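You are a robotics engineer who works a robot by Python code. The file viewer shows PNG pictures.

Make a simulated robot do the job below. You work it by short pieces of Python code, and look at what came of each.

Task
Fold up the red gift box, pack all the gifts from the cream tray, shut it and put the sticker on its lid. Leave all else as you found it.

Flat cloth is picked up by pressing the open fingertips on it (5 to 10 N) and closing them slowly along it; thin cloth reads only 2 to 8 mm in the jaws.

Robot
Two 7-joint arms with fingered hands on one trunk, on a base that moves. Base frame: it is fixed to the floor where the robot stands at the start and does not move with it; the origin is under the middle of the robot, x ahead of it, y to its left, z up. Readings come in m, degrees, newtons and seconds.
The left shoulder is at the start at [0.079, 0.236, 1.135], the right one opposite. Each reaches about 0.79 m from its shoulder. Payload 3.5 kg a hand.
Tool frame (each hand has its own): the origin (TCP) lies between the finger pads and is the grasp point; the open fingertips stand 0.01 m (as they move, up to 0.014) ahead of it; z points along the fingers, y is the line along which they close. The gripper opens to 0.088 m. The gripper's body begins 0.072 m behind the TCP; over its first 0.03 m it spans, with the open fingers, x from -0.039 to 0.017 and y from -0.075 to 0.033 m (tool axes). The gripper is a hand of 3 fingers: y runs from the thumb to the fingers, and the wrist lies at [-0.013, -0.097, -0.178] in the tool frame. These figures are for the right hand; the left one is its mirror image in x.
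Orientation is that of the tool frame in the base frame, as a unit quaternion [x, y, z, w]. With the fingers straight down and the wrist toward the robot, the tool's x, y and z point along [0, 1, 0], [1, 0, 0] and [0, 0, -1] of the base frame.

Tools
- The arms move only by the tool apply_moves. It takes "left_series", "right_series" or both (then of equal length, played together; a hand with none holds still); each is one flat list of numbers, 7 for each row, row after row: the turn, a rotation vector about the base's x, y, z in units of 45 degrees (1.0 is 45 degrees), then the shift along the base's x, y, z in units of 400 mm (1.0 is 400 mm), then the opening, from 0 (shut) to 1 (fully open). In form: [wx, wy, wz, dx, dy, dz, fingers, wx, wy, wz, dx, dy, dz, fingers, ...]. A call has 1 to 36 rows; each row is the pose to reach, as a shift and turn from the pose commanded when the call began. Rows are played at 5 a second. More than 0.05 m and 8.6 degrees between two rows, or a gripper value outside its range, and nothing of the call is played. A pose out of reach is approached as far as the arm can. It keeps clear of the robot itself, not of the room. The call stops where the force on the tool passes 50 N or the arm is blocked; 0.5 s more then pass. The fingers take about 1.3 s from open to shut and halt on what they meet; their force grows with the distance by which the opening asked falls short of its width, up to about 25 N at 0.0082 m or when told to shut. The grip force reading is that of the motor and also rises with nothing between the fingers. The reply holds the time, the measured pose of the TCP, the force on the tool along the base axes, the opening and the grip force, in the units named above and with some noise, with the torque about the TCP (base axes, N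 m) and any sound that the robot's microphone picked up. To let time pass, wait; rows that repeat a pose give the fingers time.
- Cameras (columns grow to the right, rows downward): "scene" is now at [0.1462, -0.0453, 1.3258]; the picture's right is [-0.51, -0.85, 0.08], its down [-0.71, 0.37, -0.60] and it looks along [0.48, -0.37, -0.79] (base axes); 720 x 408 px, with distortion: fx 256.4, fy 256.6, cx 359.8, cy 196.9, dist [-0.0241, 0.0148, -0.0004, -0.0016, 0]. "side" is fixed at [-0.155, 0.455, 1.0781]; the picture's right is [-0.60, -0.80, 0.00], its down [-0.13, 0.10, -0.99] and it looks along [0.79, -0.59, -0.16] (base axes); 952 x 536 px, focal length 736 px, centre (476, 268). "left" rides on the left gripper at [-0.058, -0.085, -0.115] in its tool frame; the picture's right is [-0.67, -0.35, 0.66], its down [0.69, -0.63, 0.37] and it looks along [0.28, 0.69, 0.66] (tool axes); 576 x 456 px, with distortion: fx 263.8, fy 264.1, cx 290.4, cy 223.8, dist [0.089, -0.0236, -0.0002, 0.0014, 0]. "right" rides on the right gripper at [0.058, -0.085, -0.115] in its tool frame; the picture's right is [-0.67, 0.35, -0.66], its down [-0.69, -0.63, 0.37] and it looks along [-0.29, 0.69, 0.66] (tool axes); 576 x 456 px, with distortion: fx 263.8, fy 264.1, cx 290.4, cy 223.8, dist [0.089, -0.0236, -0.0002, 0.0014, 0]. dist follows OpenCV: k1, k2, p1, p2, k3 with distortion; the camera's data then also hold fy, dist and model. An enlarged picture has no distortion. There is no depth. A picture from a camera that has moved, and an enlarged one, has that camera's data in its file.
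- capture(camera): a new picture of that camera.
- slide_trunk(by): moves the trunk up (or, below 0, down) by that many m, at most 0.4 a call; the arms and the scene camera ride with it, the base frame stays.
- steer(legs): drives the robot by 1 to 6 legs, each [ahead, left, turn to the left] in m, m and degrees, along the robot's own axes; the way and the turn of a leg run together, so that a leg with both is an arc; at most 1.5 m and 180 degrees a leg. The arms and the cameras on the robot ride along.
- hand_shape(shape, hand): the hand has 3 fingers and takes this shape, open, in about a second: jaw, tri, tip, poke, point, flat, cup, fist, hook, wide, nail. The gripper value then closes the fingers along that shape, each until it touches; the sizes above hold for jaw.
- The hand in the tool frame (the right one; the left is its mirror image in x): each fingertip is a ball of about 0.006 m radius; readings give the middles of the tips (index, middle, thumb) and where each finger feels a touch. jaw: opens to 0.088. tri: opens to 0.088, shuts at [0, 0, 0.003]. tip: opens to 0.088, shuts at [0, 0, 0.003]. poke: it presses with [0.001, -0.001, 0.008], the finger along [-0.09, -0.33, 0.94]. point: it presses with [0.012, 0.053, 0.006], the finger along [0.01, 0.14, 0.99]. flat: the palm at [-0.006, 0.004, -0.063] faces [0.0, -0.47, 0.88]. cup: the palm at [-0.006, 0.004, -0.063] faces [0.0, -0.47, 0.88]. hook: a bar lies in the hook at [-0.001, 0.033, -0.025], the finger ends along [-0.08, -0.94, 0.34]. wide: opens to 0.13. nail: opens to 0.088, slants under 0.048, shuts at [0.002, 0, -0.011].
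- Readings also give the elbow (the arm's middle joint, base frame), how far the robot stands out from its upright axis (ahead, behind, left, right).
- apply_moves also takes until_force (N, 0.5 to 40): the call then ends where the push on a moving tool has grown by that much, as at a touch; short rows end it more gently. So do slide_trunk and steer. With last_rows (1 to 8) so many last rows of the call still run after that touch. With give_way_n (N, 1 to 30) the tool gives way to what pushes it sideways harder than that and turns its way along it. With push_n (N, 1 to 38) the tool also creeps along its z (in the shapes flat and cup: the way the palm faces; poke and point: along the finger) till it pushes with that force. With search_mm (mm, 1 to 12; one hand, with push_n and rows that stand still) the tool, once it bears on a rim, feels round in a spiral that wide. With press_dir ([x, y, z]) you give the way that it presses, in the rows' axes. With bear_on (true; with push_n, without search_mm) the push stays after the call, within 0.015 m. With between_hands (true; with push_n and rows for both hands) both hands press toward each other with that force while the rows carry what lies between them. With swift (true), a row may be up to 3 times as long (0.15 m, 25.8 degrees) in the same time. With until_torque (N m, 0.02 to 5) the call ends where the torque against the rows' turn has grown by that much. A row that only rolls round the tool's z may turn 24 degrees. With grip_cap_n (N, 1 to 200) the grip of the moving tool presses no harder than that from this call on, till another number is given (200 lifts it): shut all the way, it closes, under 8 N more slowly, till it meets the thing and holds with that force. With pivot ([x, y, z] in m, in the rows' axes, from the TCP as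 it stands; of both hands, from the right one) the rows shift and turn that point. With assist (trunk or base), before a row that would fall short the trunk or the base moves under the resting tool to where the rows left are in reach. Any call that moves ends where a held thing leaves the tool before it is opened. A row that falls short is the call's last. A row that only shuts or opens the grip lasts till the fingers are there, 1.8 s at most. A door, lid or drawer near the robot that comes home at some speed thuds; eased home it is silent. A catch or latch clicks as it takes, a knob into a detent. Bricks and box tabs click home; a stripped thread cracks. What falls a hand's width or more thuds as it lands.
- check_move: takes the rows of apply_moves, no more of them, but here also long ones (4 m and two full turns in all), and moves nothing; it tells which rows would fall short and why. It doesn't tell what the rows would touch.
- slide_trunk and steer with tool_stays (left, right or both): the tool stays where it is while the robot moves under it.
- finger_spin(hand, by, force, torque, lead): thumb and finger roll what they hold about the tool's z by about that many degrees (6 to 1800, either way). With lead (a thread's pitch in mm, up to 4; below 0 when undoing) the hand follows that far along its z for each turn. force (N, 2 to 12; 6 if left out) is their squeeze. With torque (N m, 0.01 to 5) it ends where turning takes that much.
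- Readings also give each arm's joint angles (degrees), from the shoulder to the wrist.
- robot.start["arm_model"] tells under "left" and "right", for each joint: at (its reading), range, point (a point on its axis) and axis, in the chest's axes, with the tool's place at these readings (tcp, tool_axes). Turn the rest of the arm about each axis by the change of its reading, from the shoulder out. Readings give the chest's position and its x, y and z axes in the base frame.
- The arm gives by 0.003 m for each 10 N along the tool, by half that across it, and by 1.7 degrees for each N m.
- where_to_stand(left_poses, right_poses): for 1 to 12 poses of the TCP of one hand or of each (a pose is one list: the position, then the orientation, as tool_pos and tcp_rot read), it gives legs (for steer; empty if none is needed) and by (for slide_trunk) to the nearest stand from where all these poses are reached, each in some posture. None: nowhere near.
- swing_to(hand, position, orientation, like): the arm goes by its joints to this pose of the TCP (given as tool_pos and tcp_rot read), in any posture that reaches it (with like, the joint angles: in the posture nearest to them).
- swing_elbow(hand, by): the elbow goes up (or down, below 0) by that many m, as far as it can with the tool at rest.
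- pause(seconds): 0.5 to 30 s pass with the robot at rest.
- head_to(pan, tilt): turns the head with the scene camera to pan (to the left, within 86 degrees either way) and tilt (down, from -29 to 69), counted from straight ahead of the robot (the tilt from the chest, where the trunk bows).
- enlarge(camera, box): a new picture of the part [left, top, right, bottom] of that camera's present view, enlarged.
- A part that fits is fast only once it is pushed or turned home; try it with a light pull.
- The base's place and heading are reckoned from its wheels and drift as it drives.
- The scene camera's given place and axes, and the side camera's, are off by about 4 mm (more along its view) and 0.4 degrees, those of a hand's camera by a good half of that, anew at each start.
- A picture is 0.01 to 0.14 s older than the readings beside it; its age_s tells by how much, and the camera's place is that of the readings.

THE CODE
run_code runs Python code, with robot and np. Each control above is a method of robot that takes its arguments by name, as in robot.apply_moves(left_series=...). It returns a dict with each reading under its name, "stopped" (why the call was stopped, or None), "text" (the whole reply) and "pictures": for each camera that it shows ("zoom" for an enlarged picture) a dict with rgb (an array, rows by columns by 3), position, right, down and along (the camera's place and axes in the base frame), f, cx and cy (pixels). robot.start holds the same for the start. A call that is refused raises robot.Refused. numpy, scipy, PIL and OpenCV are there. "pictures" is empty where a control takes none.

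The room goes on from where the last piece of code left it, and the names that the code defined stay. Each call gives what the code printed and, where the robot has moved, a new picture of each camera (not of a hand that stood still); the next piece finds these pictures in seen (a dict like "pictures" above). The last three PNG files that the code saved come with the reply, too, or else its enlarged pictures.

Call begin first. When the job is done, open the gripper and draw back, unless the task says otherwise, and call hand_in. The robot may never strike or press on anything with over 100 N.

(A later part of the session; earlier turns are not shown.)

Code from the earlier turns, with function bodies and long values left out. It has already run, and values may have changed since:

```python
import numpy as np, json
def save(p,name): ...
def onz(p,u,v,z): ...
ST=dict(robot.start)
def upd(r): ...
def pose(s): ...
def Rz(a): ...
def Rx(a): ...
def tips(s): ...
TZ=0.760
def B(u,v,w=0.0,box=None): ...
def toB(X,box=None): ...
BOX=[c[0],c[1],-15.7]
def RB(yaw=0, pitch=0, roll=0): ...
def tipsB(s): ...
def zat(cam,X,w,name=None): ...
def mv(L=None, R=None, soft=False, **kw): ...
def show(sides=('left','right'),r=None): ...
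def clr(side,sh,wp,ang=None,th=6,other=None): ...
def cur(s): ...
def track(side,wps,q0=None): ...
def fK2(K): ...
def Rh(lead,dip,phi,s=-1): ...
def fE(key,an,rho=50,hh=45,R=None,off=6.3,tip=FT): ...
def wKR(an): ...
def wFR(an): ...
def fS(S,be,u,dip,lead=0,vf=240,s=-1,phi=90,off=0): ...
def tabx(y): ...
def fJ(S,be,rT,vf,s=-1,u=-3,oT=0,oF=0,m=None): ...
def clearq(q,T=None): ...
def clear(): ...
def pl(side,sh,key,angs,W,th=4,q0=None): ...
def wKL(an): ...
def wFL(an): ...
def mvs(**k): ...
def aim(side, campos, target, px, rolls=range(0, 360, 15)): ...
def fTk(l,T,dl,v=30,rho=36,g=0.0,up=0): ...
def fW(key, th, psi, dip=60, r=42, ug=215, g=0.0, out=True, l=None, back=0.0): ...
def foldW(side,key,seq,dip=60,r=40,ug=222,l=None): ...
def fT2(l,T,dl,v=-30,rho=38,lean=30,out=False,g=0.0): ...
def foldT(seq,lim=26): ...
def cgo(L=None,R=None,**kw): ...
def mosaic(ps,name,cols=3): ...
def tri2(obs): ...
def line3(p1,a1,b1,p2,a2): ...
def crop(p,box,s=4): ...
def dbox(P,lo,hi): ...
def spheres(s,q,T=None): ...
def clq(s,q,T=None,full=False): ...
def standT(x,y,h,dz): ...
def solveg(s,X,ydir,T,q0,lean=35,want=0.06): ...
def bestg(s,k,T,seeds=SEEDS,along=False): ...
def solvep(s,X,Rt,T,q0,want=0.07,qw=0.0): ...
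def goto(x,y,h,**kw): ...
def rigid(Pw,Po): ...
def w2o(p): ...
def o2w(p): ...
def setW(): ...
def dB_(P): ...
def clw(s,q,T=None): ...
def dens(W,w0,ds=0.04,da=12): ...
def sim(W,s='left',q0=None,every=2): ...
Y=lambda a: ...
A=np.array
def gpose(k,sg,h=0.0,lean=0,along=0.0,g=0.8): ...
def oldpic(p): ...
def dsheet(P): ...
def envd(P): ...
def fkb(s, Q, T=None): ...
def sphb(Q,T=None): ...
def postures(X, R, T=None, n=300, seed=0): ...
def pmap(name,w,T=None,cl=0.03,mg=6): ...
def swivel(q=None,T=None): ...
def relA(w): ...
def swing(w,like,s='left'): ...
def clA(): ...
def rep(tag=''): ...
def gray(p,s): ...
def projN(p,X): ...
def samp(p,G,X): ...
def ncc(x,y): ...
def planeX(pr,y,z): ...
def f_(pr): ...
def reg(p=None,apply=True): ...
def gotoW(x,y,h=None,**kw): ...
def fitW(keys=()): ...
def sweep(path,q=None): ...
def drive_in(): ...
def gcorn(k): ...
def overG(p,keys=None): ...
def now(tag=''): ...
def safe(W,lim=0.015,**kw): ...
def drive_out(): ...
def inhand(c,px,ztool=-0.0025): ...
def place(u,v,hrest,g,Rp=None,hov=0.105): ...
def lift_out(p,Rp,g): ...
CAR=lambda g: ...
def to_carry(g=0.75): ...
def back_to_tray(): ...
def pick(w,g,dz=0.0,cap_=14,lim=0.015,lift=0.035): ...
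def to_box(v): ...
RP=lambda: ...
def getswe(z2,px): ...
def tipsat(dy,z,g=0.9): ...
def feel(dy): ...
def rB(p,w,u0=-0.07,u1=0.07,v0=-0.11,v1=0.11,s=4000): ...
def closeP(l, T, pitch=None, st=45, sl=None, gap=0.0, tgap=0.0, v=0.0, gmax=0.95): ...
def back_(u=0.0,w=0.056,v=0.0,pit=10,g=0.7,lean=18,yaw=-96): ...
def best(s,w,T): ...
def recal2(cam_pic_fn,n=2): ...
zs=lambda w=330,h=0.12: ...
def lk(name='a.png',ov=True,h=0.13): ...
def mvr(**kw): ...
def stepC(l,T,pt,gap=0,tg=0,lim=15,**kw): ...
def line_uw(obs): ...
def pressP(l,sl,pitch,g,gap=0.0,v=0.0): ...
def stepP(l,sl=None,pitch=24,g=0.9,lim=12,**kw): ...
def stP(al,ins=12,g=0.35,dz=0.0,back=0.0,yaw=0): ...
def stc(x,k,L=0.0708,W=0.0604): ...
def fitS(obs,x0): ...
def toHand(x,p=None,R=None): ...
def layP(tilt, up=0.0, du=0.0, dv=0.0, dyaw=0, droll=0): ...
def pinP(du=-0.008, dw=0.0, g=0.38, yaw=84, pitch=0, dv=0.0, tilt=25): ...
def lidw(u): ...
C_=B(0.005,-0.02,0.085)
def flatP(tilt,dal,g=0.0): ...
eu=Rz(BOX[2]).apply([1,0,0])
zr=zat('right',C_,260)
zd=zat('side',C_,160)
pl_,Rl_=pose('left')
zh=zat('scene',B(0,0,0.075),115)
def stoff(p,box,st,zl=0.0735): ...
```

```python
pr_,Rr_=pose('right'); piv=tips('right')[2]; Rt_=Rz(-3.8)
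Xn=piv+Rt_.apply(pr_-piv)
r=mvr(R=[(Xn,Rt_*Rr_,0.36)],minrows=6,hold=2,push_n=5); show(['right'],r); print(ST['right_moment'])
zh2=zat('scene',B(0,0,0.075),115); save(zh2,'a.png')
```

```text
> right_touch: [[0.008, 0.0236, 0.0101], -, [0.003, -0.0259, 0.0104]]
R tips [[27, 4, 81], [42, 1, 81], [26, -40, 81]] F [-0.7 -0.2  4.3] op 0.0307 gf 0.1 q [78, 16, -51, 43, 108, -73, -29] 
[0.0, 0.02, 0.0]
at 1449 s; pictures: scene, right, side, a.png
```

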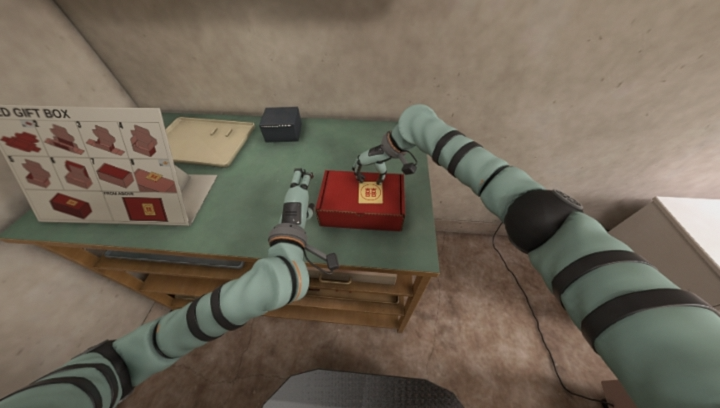

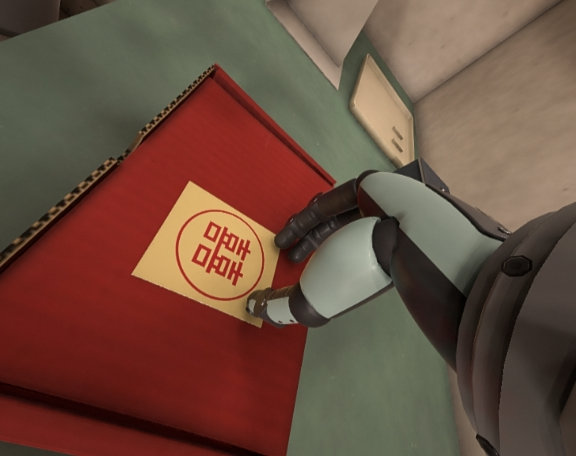

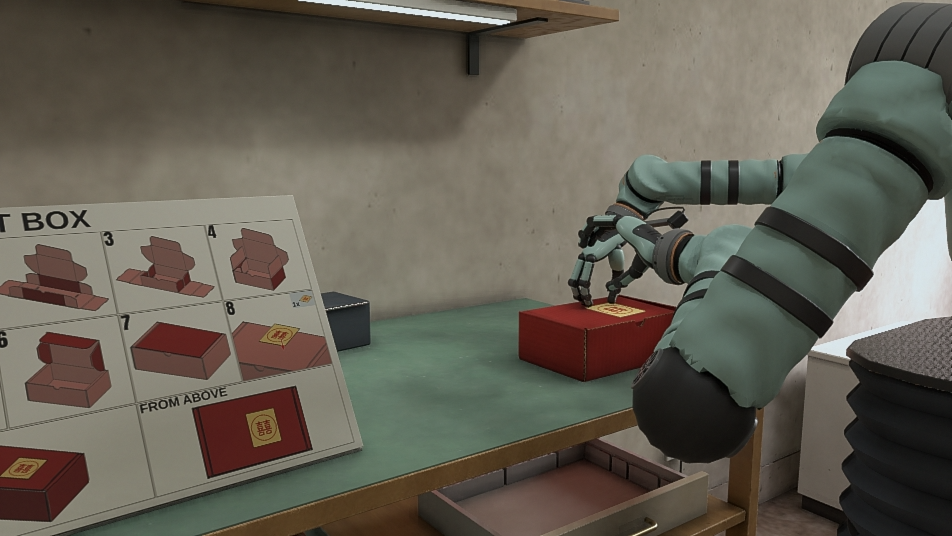

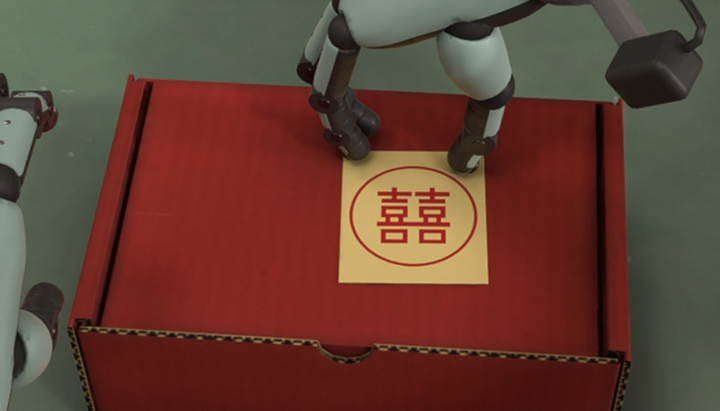

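```python
pr_,Rr_=pose('right')
mvr(R=[(pr_+[0,0,0.012],Rr_,0.36)],step=0.004)
SC=A([-0.0023,-0.0228]); ea=Rz(4.0)
def dab(du,dv,g,n=8):
    c=SC+ea.apply([du,dv,0])[:2]; R=RB(91,0)*Rx(0.2); X=B(c[0],c[1],lidw(c[0])+0.0105)
    mvr(R=[(X+[0,0,0.010],R,g)],step=0.015); mvr(R=[(X+[0,0,0.002],R,g)],step=0.004)
    r=mvr(R=[(None,)],minrows=9,push_n=n); t=r.get('right_touch')
    print(du,dv,'F',ST['right_wrist_force'],[x is not None for x in t] if t else None,tipsB('right').round(0).astype(int).tolist(),r.get('heard'))
    mvr(R=[(X+[0,0,0.010],R,g)],step=0.005)
dab(0.0,0.0,0.36); dab(-0.023,0.0,0.36); dab(-0.023,0.0,0.05); dab(0.0,0.0,0.05); dab(0.018,0.0,0.05); dab(0.018,0.0,0.36)
zh2=zat('scene',B(0,0,0.075),115); zd=zat('side',C_,160); save(zh2,'a.png'); save(zd,'b.png')
```

```text
0.0 0.0 F [-1.2, -0.9, 8.1] [False, True, True] [[-9, 1, 80], [7, 0, 80], [-2, -43, 81]] None
-0.023 0.0 F [-0.1, 0.9, 6.4] [False, True, True] [[-31, -2, 80], [-17, -2, 80], [-26, -46, 81]] None
-0.023 0.0 F [-0.3, 1.2, 6.6] [True, True, True] [[-31, -17, 79], [-17, -17, 79], [-26, -33, 80]] None
0.0 0.0 F [1.2, -0.3, 7.0] [False, True, True] [[-8, -14, 81], [6, -14, 81], [-3, -31, 82]] None
0.018 0.0 F [-0.4, -2.3, 9.0] [False, False, True] [[11, -15, 82], [25, -15, 82], [16, -32, 82]] None
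0.018 0.0 F [-0.3, -1.1, 7.5] [False, True, True] [[12, 0, 82], [26, 2, 83], [18, -44, 83]] None
at 1479 s; pictures: scene, right, side, a.png, b.png
```

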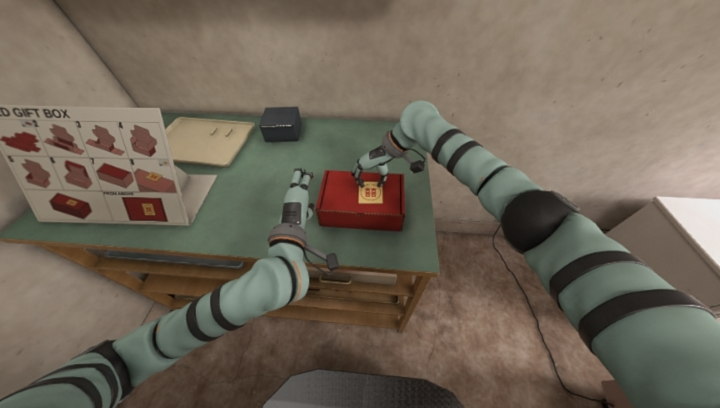

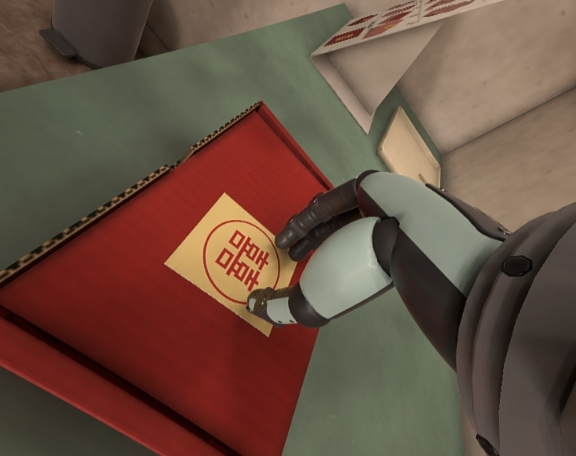

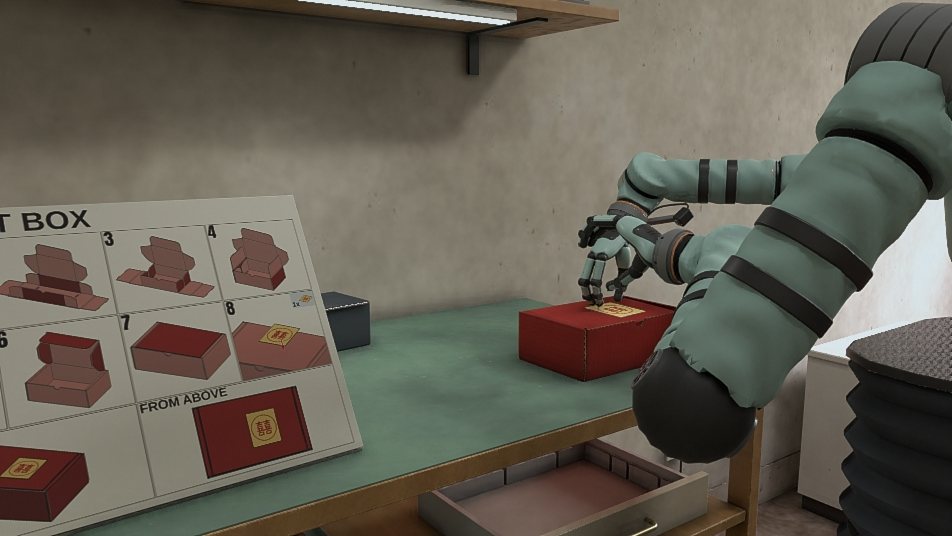

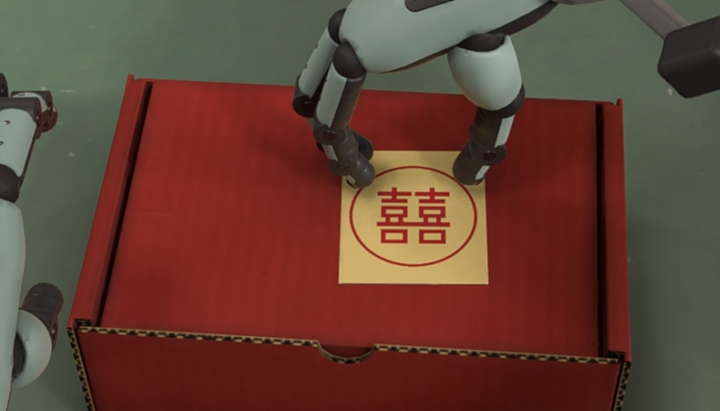

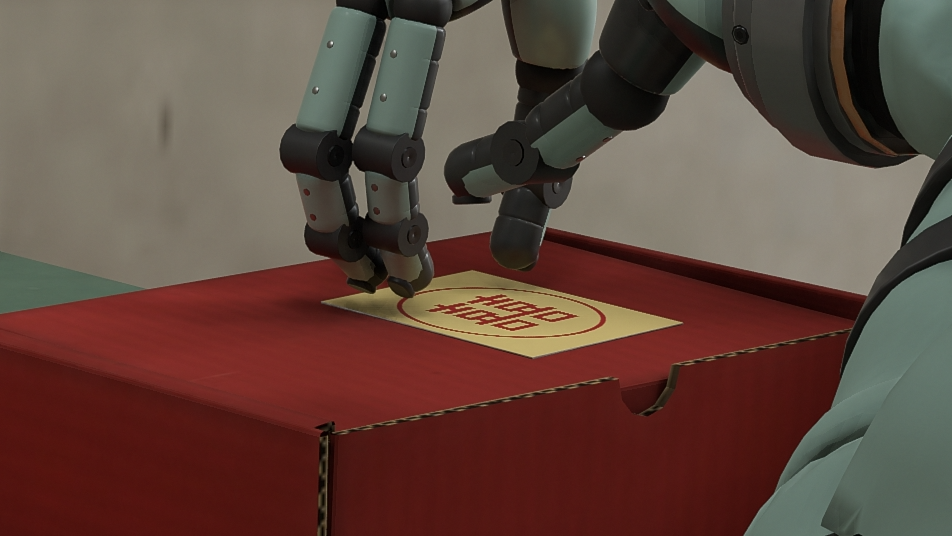

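```python
pl_,Rl_=pose('left'); cgo(L=[(B(-0.06,0.27,0.22),Rl_,0.9)],quiet=True)
pr_,Rr_=pose('right')
def padP(u,v,up,pitch=36,g=0.92):
    R=RB(0,pitch); f=B(u,v,lidw(u)+0.007+up); return (f-R.apply([-0.002,(g*0.0875+0.0125)/2,0.003]),R,g)
W=[(pr_+[0,0,0.05],Rr_,0.5),(B(-0.04,-0.03,0.16),RB(45,15),0.8),padP(-0.022,-0.023,0.07),padP(-0.022,-0.023,0.008)]
print(clr('right','jaw',padP(-0.022,-0.023,0.0),th=12,other=cur('left')))
for t in track('right',W): print(t)
cgo(R=W,quiet=True)
r=mv(R=[padP(-0.022,-0.023,-0.004)],soft=True,until_force=2.0,step=0.0015)
```

```text
lid:idxT+2,midT+2,idxD+6
([81, 18, -46, 46, 116, -87, -32], np.float64(0.0))
([49, 17, -27, 102, 59, -85, 31], np.float64(0.001))
([35, 5, -46, 105, -11, -91, 83], np.float64(0.0))
([33, 7, -50, 97, -18, -83, 91], np.float64(0.0))
STOPPED: stopped in row 9 (right hand): the force on the tool changed by as much as was asked; the commanded 
  > right_touch: [[0.0051, 0.0437, 0.0071], [-0.0092, 0.0445, 0.0072], -]
R tips [[-22, -16, 78], [-23, -29, 78], [-98, -20, 25]] F [ 1.3 -0.2  1.3] op 0.0802 gf 0.0 q [40, 12, -59, 96, -11, -91, 103]
at 1490 s; pictures: scene, right, left, side
```

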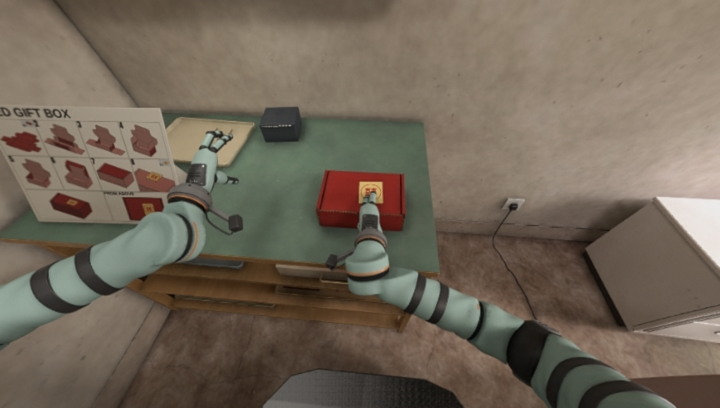

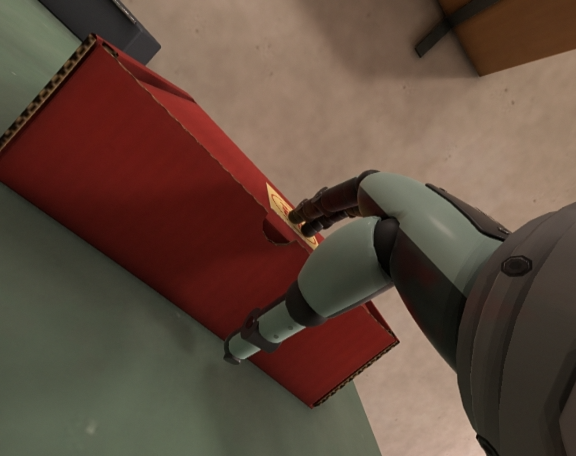

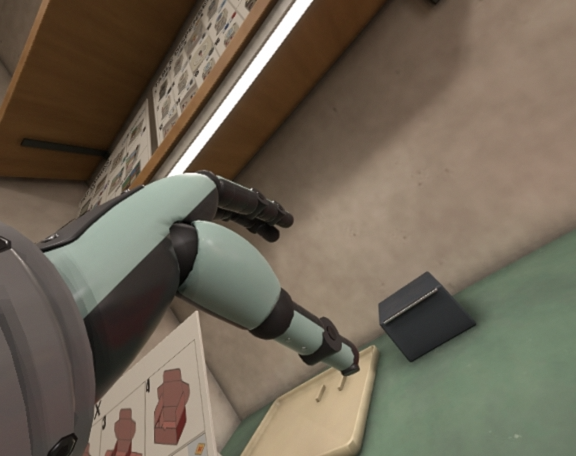

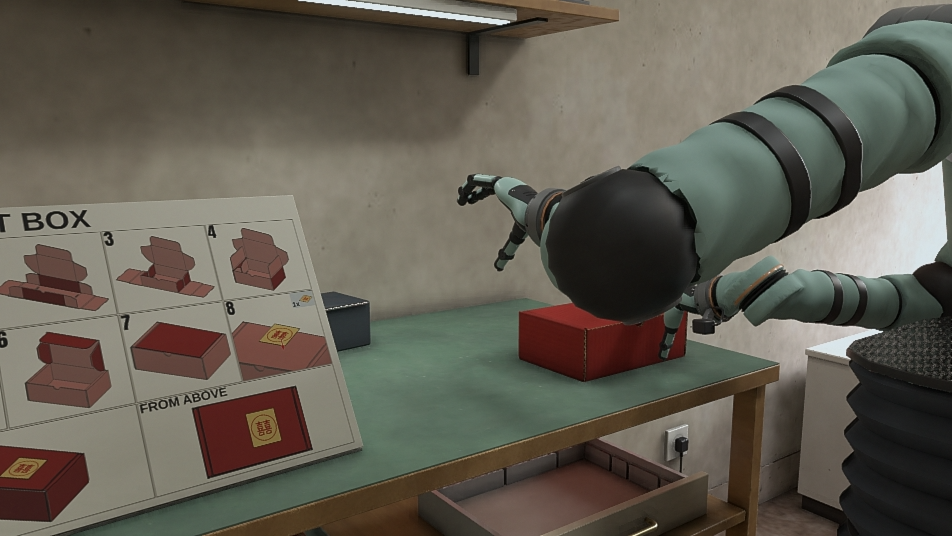

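```python
zA=zat('scene',B(0,0,0.075),115)
pr_,Rr_=pose('right'); ev=Rz(BOX[2]).apply([0,1,0])
r=mvr(R=[(None,)],minrows=5,push_n=3,press_dir=[0,0,-1]); print('press',ST['right_wrist_force'],r.get('right_touch'))
pr_,Rr_=pose('right')
r=mvr(R=[(pr_+ev*0.005,Rr_,0.92)],minrows=6,hold=2,push_n=3,press_dir=[0,0,-1]); print('rub',ST['right_wrist_force'],r.get('right_touch'),tipsB('right').tolist())
zB=zat('scene',B(0,0,0.075),115); mosaic([zA,zB],'a.png',2)
```

```text
press [0.0, -0.6, 4.6] [[0.0058, 0.0429, 0.0065], [-0.0091, 0.0439, 0.0071], None]
rub [-0.2, -1.2, 1.5] [[0.0058, 0.0438, 0.0067], [-0.009, 0.0446, 0.0075], None] [[-20.7, -10.9, 78.2], [-21.8, -25.5, 78.3], [-97.4, -14.9, 24.5]]
at 1493 s; pictures: scene, right, side, a.png
```

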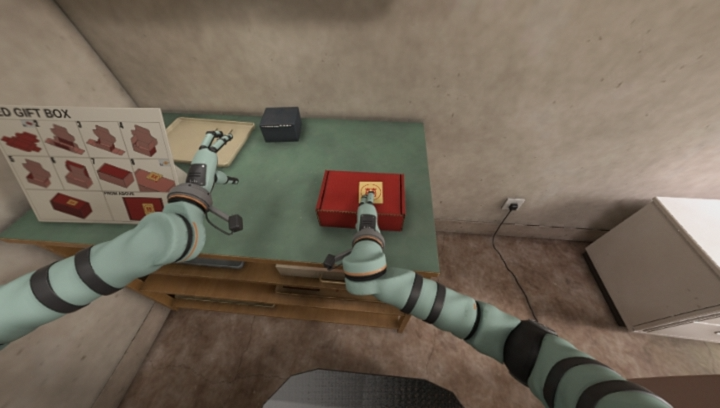

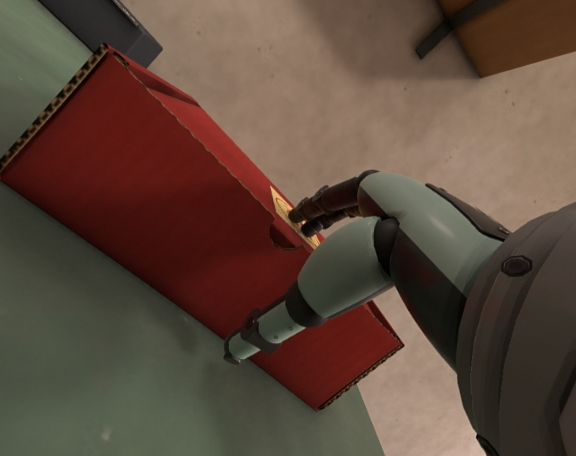

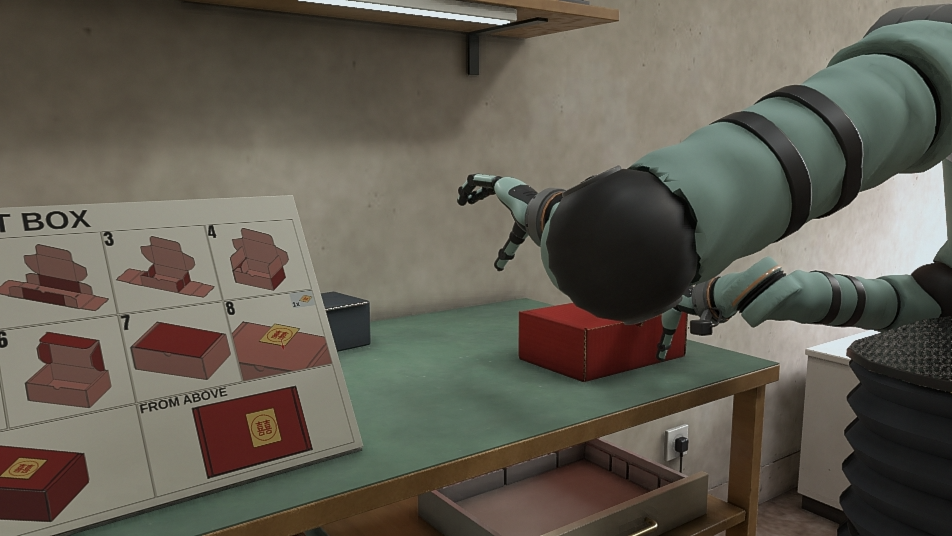

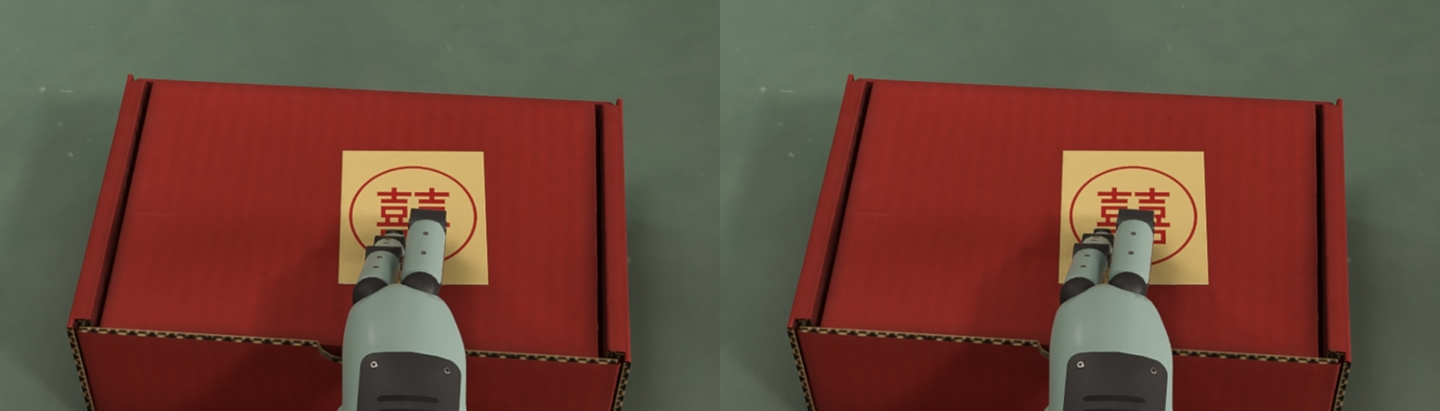

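```python
pr_,Rr_=pose('right')
mvr(R=[(pr_+[0,0,0.008],Rr_,0.92),padP(-0.004,-0.023,0.008,pitch=30,g=1.0),padP(-0.004,-0.023,0.001,pitch=30,g=1.0)],step=0.006)
r=mvr(R=[(None,)],minrows=10,push_n=11,press_dir=[0,0,-1]); print('press',ST['right_wrist_force'],r.get('right_touch'),tipsB('right').round(0).tolist(),r.get('heard'))
pr_,Rr_=pose('right')
mvr(R=[(pr_+[0,0,0.02],Rr_,1.0)],step=0.005)
cgo(R=[(pr_+[0,0,0.10],Rr_,1.0),(B(-0.08,-0.24,0.26),RB(10,35),1.0)],quiet=True)
pl_,Rl_=pose('left'); cgo(L=[(B(-0.05,0.26,0.34),Rl_,1.0)],quiet=True)
upd(robot.pause(seconds=8)); show()
zh=zat('scene',B(0,0,0.05),125); zd=zat('side',B(0,0,0.05),220); zt=zat('scene',w2o([0.87,0.12,0.77]),220)
save(zh,'a.png'); save(zd,'b.png'); save(zt,'c.png')
```

```text
press [1.0, -0.2, 13.1] [[0.0053, 0.0479, 0.0047], [-0.0095, 0.0532, 0.0075], None] [[-7.0, -14.0, 77.0], [-4.0, -29.0, 78.0], [-92.0, -20.0, 26.0]] None
L tips [[-20, 258, 378], [-20, 274, 377], [-77, 255, 298]] F [ 0.4  0.6 -0.1] op 0.0849 gf 0.1 q [30, 84, -19, 136, 157, 70, -108] clr 0.24
R tips [[-43, -226, 284], [-38, -240, 286], [-121, -246, 230]] F [-0.5  0.4 -0.7] op 0.0869 gf 0.0 q [31, 46, -14, 139, 43, -91, 69]
at 1511 s; pictures: scene, right, left, side, a.png, b.png, c.png
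```

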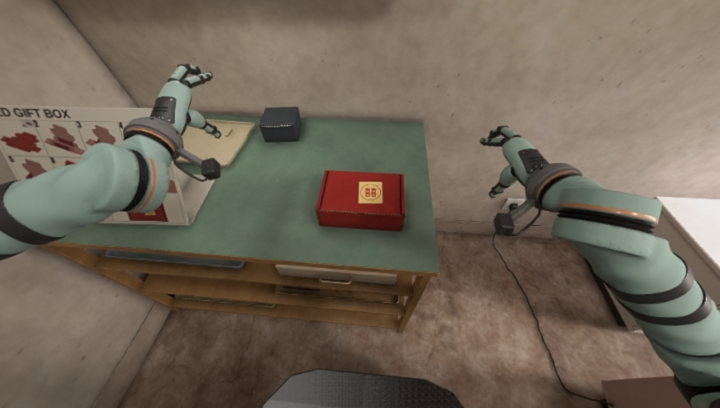

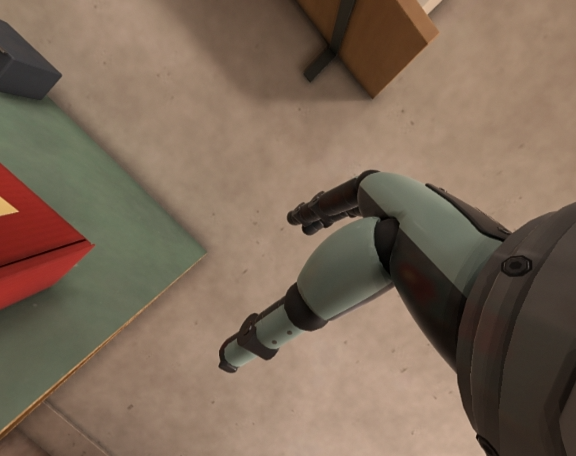

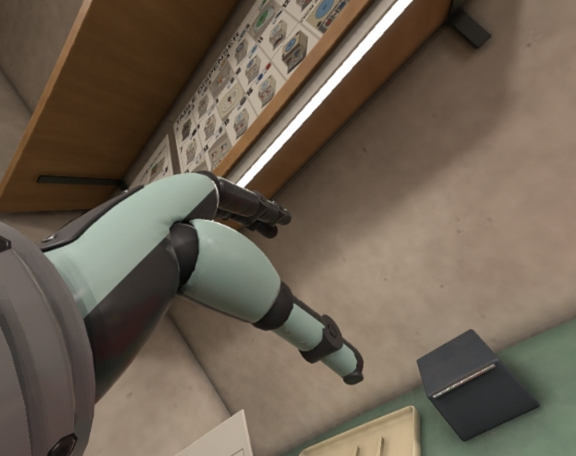

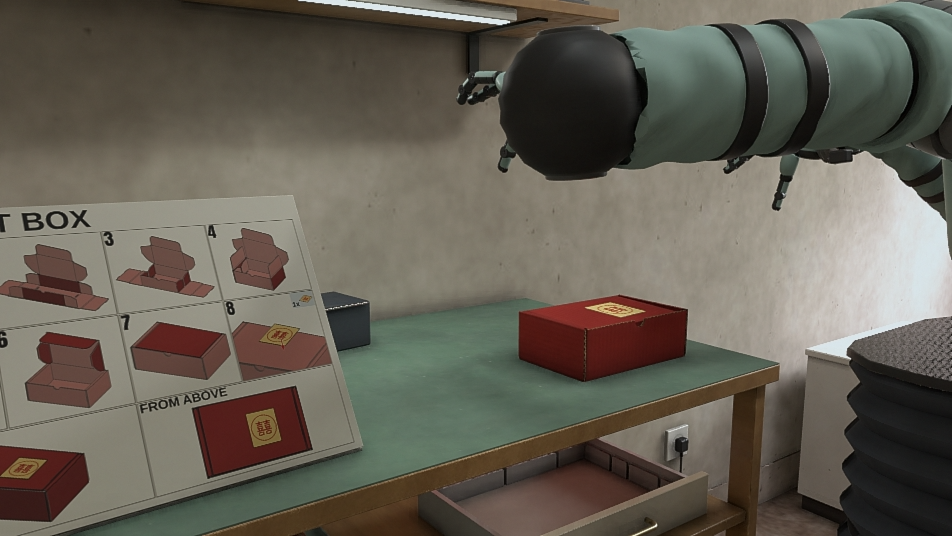

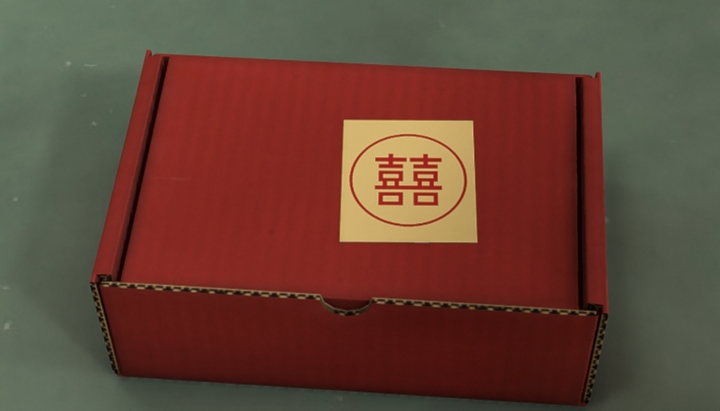

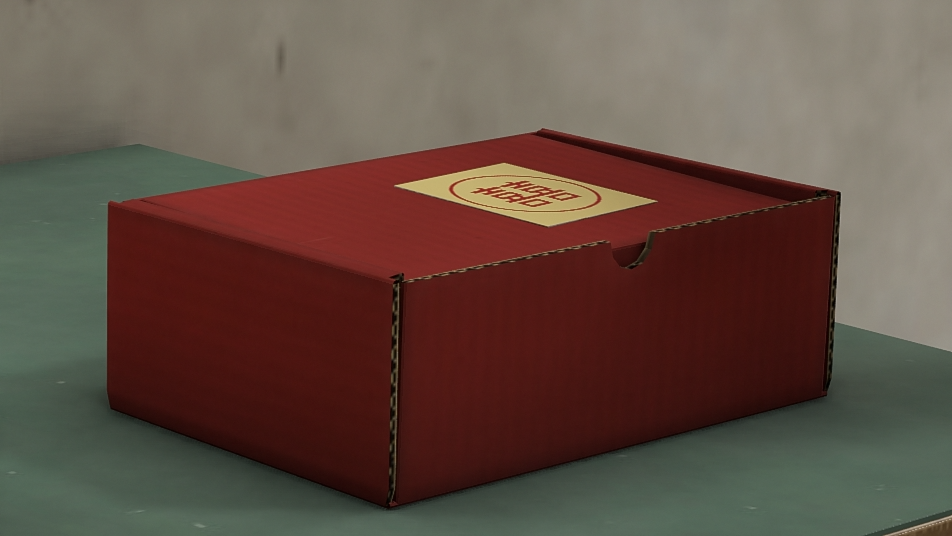

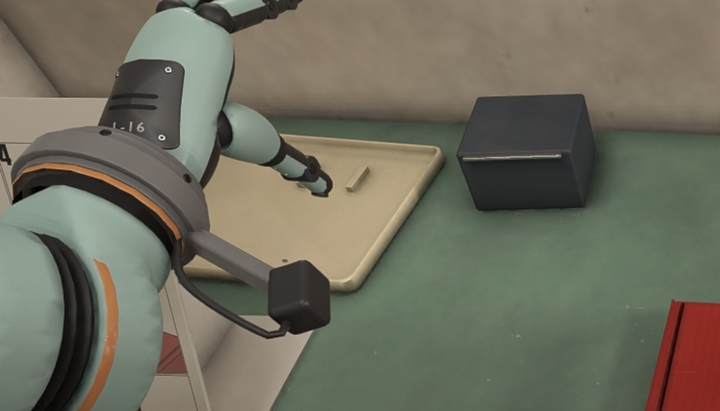

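```python
s0=robot.start['pictures']['side']['rgb']; s1=robot.capture(camera='side')['pictures']['side']['rgb']
save(np.vstack([s0,s1]),'a.png')
stoff(zh,[(91,283),(608,315),(600,72),(147,50)],[(339,242),(478,243),(473,120),(343,120)],zl=0.0725)
```

```text
box [[-72.2, 108.3], [-71.0, -110.8], [70.8, -109.4], [69.0, 109.8]] [0.4 0.6]
stk [[-38.9, 5.1], [-34.6, -55.5], [36.7, -50.3], [32.0, 10.2]] [4.3 4.1]
offset [ -0.3 -22.1]
at 1511 s; pictures: a.png
```

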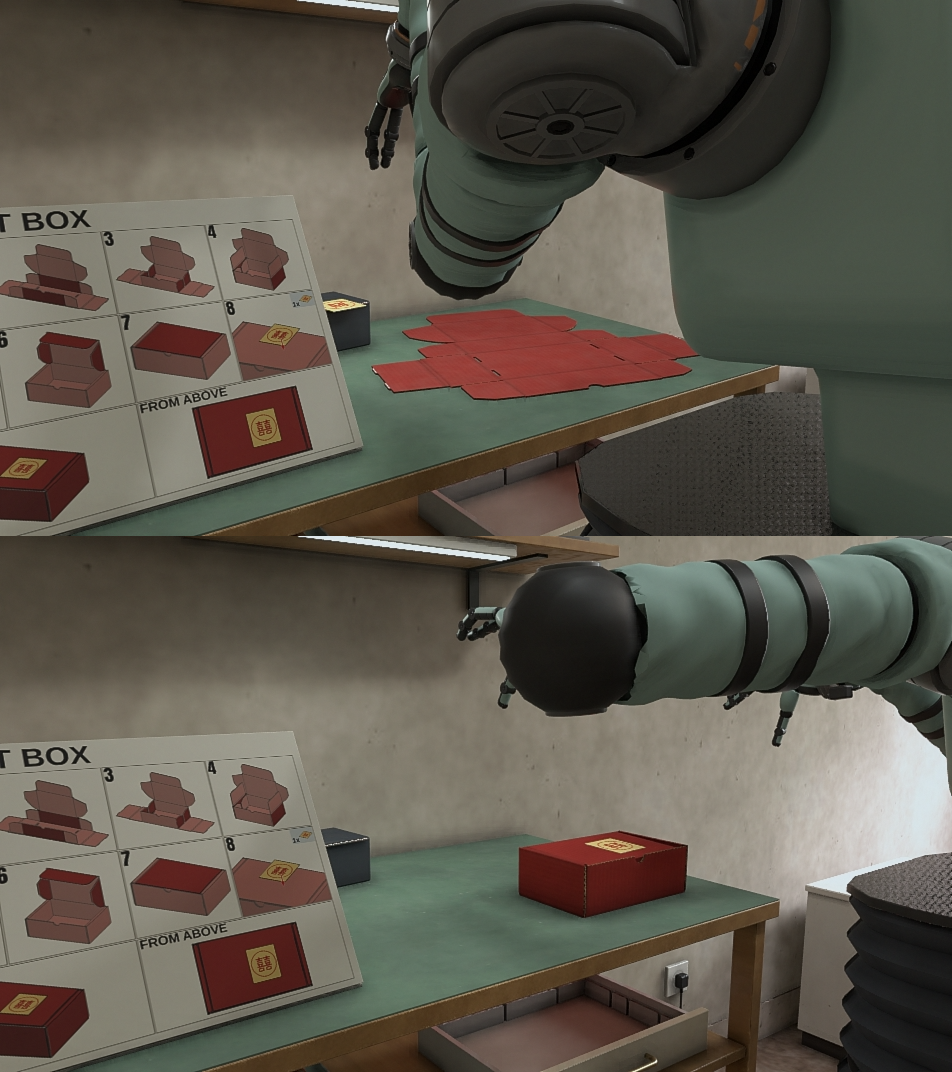

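Request:
hand_in()

```text
Handed in.
```

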